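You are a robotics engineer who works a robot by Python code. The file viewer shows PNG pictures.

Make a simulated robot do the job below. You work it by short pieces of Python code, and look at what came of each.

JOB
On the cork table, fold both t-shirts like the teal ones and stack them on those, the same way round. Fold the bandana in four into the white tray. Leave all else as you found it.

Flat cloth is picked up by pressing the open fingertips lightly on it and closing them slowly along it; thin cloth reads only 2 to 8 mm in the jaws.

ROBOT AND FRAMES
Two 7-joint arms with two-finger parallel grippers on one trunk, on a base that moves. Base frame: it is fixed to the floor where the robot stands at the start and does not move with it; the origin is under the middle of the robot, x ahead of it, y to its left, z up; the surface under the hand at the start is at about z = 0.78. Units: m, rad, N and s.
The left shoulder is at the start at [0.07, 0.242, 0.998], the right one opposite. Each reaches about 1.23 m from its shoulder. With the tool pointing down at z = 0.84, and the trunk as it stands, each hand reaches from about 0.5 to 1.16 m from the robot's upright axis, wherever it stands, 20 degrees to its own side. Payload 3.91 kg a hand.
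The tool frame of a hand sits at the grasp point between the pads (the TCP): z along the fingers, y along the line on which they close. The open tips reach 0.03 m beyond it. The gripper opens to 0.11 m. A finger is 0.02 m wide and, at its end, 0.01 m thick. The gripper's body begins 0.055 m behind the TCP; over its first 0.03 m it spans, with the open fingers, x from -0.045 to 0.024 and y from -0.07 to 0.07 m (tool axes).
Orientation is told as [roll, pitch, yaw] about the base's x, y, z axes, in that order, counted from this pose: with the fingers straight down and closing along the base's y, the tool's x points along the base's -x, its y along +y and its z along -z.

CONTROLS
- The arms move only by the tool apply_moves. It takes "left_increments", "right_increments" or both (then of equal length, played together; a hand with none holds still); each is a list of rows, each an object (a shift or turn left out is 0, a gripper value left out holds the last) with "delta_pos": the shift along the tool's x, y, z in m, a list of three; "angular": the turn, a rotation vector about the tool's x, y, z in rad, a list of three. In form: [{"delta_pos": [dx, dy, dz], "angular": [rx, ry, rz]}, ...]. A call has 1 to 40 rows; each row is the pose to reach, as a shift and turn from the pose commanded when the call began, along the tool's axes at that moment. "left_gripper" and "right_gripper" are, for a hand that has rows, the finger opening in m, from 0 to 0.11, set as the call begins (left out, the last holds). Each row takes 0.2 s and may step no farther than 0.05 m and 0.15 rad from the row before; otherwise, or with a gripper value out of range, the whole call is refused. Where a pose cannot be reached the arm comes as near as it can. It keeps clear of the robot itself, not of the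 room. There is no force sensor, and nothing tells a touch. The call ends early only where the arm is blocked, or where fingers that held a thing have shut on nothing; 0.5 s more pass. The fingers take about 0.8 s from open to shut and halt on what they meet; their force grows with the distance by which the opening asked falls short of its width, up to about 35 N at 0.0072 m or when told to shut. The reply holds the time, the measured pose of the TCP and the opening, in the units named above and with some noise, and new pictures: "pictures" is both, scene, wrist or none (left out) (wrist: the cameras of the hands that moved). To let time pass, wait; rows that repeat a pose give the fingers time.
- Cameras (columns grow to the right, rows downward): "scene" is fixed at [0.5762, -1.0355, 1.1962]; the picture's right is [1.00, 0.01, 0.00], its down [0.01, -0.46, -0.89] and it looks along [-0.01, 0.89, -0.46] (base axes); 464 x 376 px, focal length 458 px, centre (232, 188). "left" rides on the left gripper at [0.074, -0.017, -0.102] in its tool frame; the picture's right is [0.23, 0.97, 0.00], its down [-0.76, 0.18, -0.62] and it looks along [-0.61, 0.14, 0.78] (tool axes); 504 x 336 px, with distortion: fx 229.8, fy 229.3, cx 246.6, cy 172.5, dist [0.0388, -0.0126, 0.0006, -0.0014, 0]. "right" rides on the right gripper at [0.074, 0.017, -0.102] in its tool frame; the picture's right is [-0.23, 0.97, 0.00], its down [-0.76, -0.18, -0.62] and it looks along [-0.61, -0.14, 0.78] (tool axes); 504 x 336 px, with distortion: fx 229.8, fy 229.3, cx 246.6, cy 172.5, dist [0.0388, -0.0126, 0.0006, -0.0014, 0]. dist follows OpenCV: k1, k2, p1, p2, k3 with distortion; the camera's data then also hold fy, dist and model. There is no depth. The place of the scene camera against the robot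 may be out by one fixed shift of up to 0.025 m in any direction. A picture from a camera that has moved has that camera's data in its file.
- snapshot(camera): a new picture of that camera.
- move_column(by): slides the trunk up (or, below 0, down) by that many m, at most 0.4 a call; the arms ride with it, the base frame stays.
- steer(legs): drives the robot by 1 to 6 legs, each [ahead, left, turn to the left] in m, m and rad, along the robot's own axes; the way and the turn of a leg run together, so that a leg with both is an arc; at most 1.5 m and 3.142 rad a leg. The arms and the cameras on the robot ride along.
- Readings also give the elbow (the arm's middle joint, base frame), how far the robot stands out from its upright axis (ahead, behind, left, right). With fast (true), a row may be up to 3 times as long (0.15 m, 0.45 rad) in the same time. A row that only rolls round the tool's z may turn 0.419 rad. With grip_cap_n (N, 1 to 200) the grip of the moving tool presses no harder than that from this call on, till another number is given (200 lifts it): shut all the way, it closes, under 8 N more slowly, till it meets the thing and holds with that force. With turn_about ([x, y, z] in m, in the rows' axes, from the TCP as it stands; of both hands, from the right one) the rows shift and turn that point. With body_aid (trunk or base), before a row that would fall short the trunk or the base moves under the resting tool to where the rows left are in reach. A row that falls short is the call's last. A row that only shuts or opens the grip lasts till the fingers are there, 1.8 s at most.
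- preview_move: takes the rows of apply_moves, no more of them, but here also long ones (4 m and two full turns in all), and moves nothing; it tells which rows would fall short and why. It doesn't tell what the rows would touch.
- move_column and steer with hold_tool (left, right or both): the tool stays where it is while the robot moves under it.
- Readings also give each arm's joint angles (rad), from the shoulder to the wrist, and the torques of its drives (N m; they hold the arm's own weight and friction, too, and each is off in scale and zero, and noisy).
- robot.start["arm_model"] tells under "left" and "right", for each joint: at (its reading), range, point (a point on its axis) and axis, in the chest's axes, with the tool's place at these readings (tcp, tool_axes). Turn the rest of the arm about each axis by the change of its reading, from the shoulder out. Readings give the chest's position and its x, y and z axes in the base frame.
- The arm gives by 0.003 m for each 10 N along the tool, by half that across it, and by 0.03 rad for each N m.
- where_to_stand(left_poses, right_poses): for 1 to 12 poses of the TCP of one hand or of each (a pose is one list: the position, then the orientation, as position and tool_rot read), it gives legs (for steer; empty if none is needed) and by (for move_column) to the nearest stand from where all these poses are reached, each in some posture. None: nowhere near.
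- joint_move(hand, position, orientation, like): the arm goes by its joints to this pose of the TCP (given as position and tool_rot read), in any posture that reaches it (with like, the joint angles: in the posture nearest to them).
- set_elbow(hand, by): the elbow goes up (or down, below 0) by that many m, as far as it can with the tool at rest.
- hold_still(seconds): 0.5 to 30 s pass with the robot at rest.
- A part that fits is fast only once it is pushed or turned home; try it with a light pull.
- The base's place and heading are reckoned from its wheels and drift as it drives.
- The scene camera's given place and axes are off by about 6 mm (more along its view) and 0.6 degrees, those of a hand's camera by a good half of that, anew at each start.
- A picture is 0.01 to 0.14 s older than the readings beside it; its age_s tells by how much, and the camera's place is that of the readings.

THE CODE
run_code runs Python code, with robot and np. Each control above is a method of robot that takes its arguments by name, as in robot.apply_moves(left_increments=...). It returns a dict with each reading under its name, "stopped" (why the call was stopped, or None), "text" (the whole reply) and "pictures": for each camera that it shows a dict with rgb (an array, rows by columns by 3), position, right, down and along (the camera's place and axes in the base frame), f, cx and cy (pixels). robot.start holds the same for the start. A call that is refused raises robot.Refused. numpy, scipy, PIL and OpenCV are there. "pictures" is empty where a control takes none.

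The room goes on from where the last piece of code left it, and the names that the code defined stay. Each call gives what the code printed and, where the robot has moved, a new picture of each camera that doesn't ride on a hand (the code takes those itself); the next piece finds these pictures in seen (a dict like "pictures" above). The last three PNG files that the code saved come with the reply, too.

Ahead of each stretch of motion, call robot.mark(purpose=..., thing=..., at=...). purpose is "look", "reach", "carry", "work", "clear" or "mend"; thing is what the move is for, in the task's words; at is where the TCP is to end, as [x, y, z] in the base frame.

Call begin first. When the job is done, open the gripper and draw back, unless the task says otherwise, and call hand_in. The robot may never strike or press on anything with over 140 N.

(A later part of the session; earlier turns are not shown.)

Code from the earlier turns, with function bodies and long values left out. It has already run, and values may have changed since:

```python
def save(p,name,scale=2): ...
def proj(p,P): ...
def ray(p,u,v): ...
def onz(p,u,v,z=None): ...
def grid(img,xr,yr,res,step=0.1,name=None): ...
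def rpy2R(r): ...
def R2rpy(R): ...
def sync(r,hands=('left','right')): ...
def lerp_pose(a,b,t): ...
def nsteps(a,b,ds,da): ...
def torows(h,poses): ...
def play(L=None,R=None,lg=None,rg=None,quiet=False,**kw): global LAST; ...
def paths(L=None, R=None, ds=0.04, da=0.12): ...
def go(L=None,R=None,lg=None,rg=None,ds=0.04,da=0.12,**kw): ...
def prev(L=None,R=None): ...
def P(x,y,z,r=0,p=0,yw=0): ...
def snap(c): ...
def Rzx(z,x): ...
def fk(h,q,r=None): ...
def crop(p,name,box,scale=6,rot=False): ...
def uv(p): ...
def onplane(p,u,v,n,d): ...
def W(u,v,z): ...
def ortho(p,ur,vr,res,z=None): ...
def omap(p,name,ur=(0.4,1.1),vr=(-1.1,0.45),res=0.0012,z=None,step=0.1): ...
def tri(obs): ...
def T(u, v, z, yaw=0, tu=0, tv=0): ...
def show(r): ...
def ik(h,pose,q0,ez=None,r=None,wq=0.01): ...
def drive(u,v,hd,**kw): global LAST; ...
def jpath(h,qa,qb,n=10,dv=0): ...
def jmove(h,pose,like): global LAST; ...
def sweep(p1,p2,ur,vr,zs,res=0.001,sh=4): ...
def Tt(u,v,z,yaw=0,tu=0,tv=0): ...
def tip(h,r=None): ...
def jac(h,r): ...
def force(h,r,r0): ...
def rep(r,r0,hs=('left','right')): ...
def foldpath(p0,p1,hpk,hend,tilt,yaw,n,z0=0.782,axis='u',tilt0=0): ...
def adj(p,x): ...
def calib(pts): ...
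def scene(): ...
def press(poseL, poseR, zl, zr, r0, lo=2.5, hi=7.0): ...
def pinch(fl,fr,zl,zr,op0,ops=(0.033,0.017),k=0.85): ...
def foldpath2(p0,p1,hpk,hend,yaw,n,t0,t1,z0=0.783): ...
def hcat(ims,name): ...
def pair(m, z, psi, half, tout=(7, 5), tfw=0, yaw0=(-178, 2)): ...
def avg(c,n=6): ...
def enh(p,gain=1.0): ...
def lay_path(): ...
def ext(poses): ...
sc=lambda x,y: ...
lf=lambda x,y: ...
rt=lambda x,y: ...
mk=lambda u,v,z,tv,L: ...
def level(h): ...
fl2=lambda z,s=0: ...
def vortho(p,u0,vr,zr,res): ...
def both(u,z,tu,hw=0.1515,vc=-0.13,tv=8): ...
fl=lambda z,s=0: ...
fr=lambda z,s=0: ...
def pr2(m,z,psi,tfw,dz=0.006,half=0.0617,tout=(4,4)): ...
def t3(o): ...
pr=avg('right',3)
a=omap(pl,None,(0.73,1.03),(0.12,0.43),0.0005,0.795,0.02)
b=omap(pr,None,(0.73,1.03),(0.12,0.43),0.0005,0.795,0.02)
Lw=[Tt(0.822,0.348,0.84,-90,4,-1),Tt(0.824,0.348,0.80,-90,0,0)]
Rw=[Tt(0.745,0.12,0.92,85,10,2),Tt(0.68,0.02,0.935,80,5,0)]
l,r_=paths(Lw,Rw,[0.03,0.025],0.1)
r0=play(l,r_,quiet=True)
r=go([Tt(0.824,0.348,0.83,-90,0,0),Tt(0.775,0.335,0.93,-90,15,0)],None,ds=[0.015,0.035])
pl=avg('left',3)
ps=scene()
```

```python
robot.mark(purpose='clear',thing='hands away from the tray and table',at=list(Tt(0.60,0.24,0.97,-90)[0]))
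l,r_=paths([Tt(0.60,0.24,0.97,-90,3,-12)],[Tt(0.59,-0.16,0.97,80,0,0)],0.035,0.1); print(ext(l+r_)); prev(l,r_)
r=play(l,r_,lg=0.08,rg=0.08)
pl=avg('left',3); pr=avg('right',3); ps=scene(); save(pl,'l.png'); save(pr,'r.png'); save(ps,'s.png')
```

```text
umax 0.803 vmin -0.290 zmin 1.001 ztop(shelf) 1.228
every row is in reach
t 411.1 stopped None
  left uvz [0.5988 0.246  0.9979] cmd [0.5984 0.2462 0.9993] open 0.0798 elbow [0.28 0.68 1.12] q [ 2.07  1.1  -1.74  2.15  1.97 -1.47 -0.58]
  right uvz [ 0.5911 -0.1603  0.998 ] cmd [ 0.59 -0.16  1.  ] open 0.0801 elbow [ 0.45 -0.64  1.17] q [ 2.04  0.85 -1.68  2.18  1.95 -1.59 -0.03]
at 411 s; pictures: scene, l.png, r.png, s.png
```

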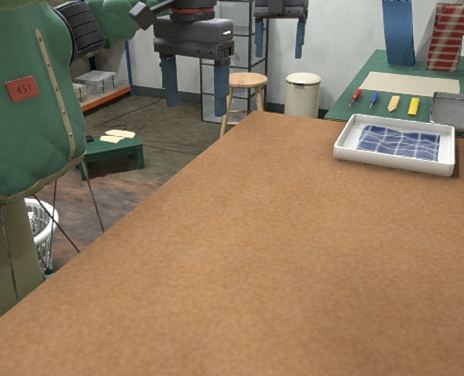

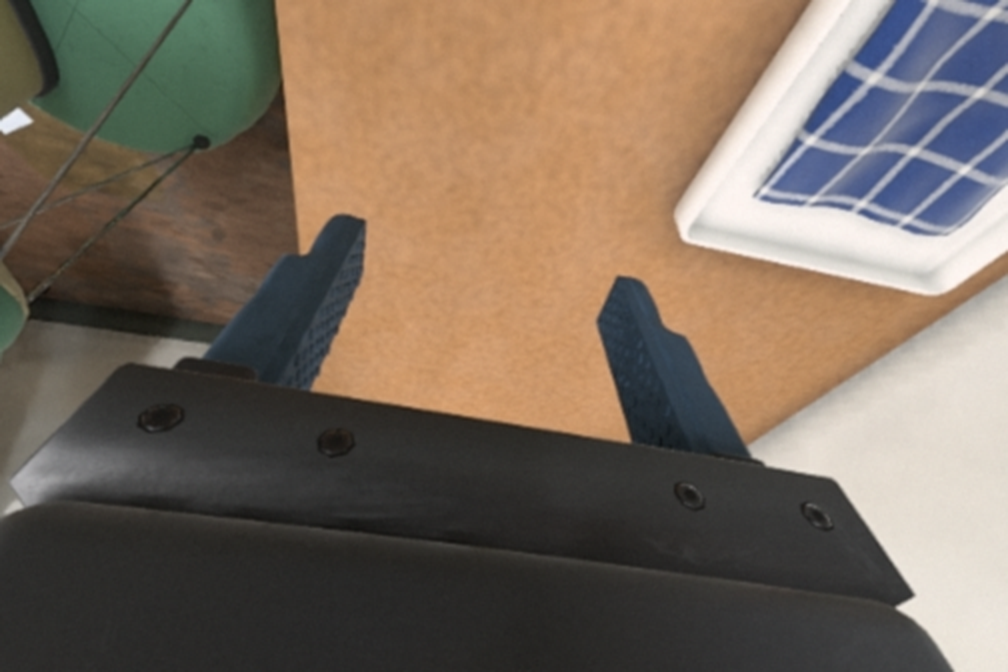

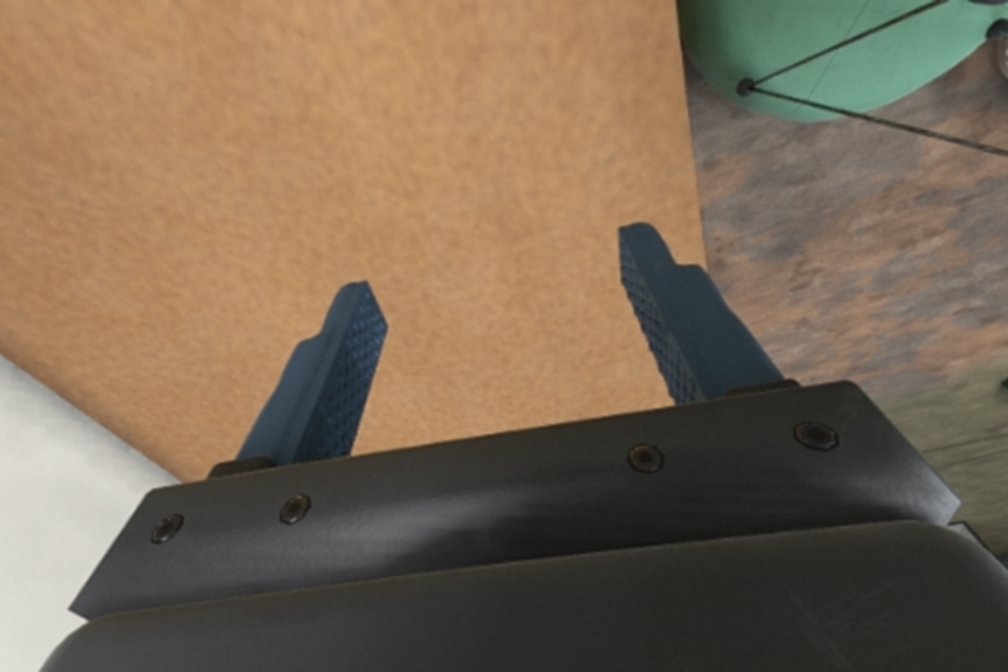

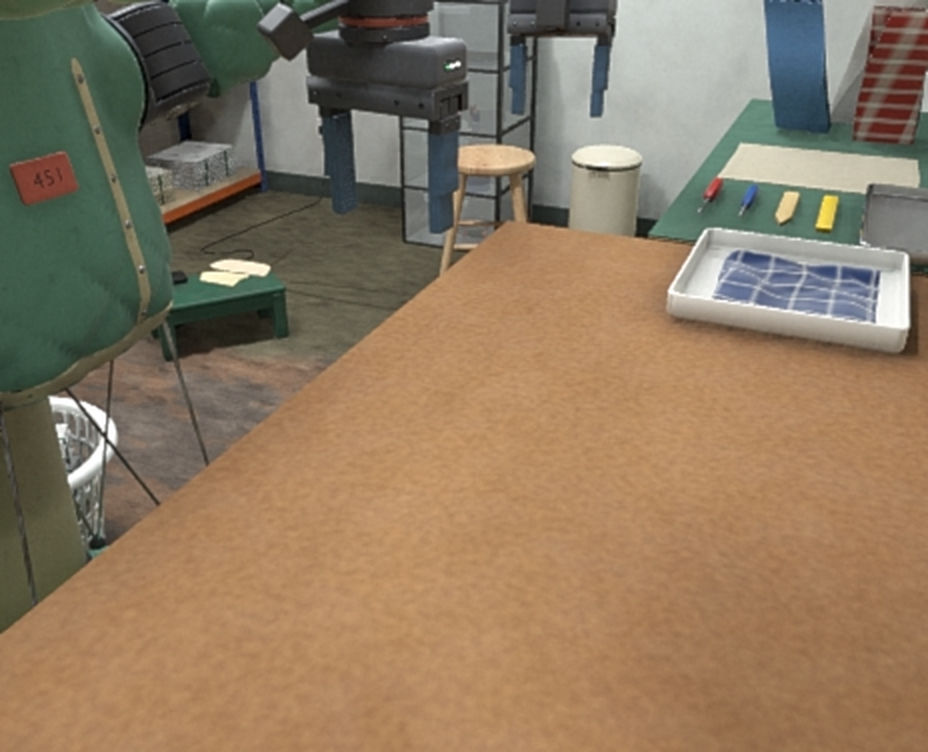

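Request:
hand_in()

```text
Handed in.
```

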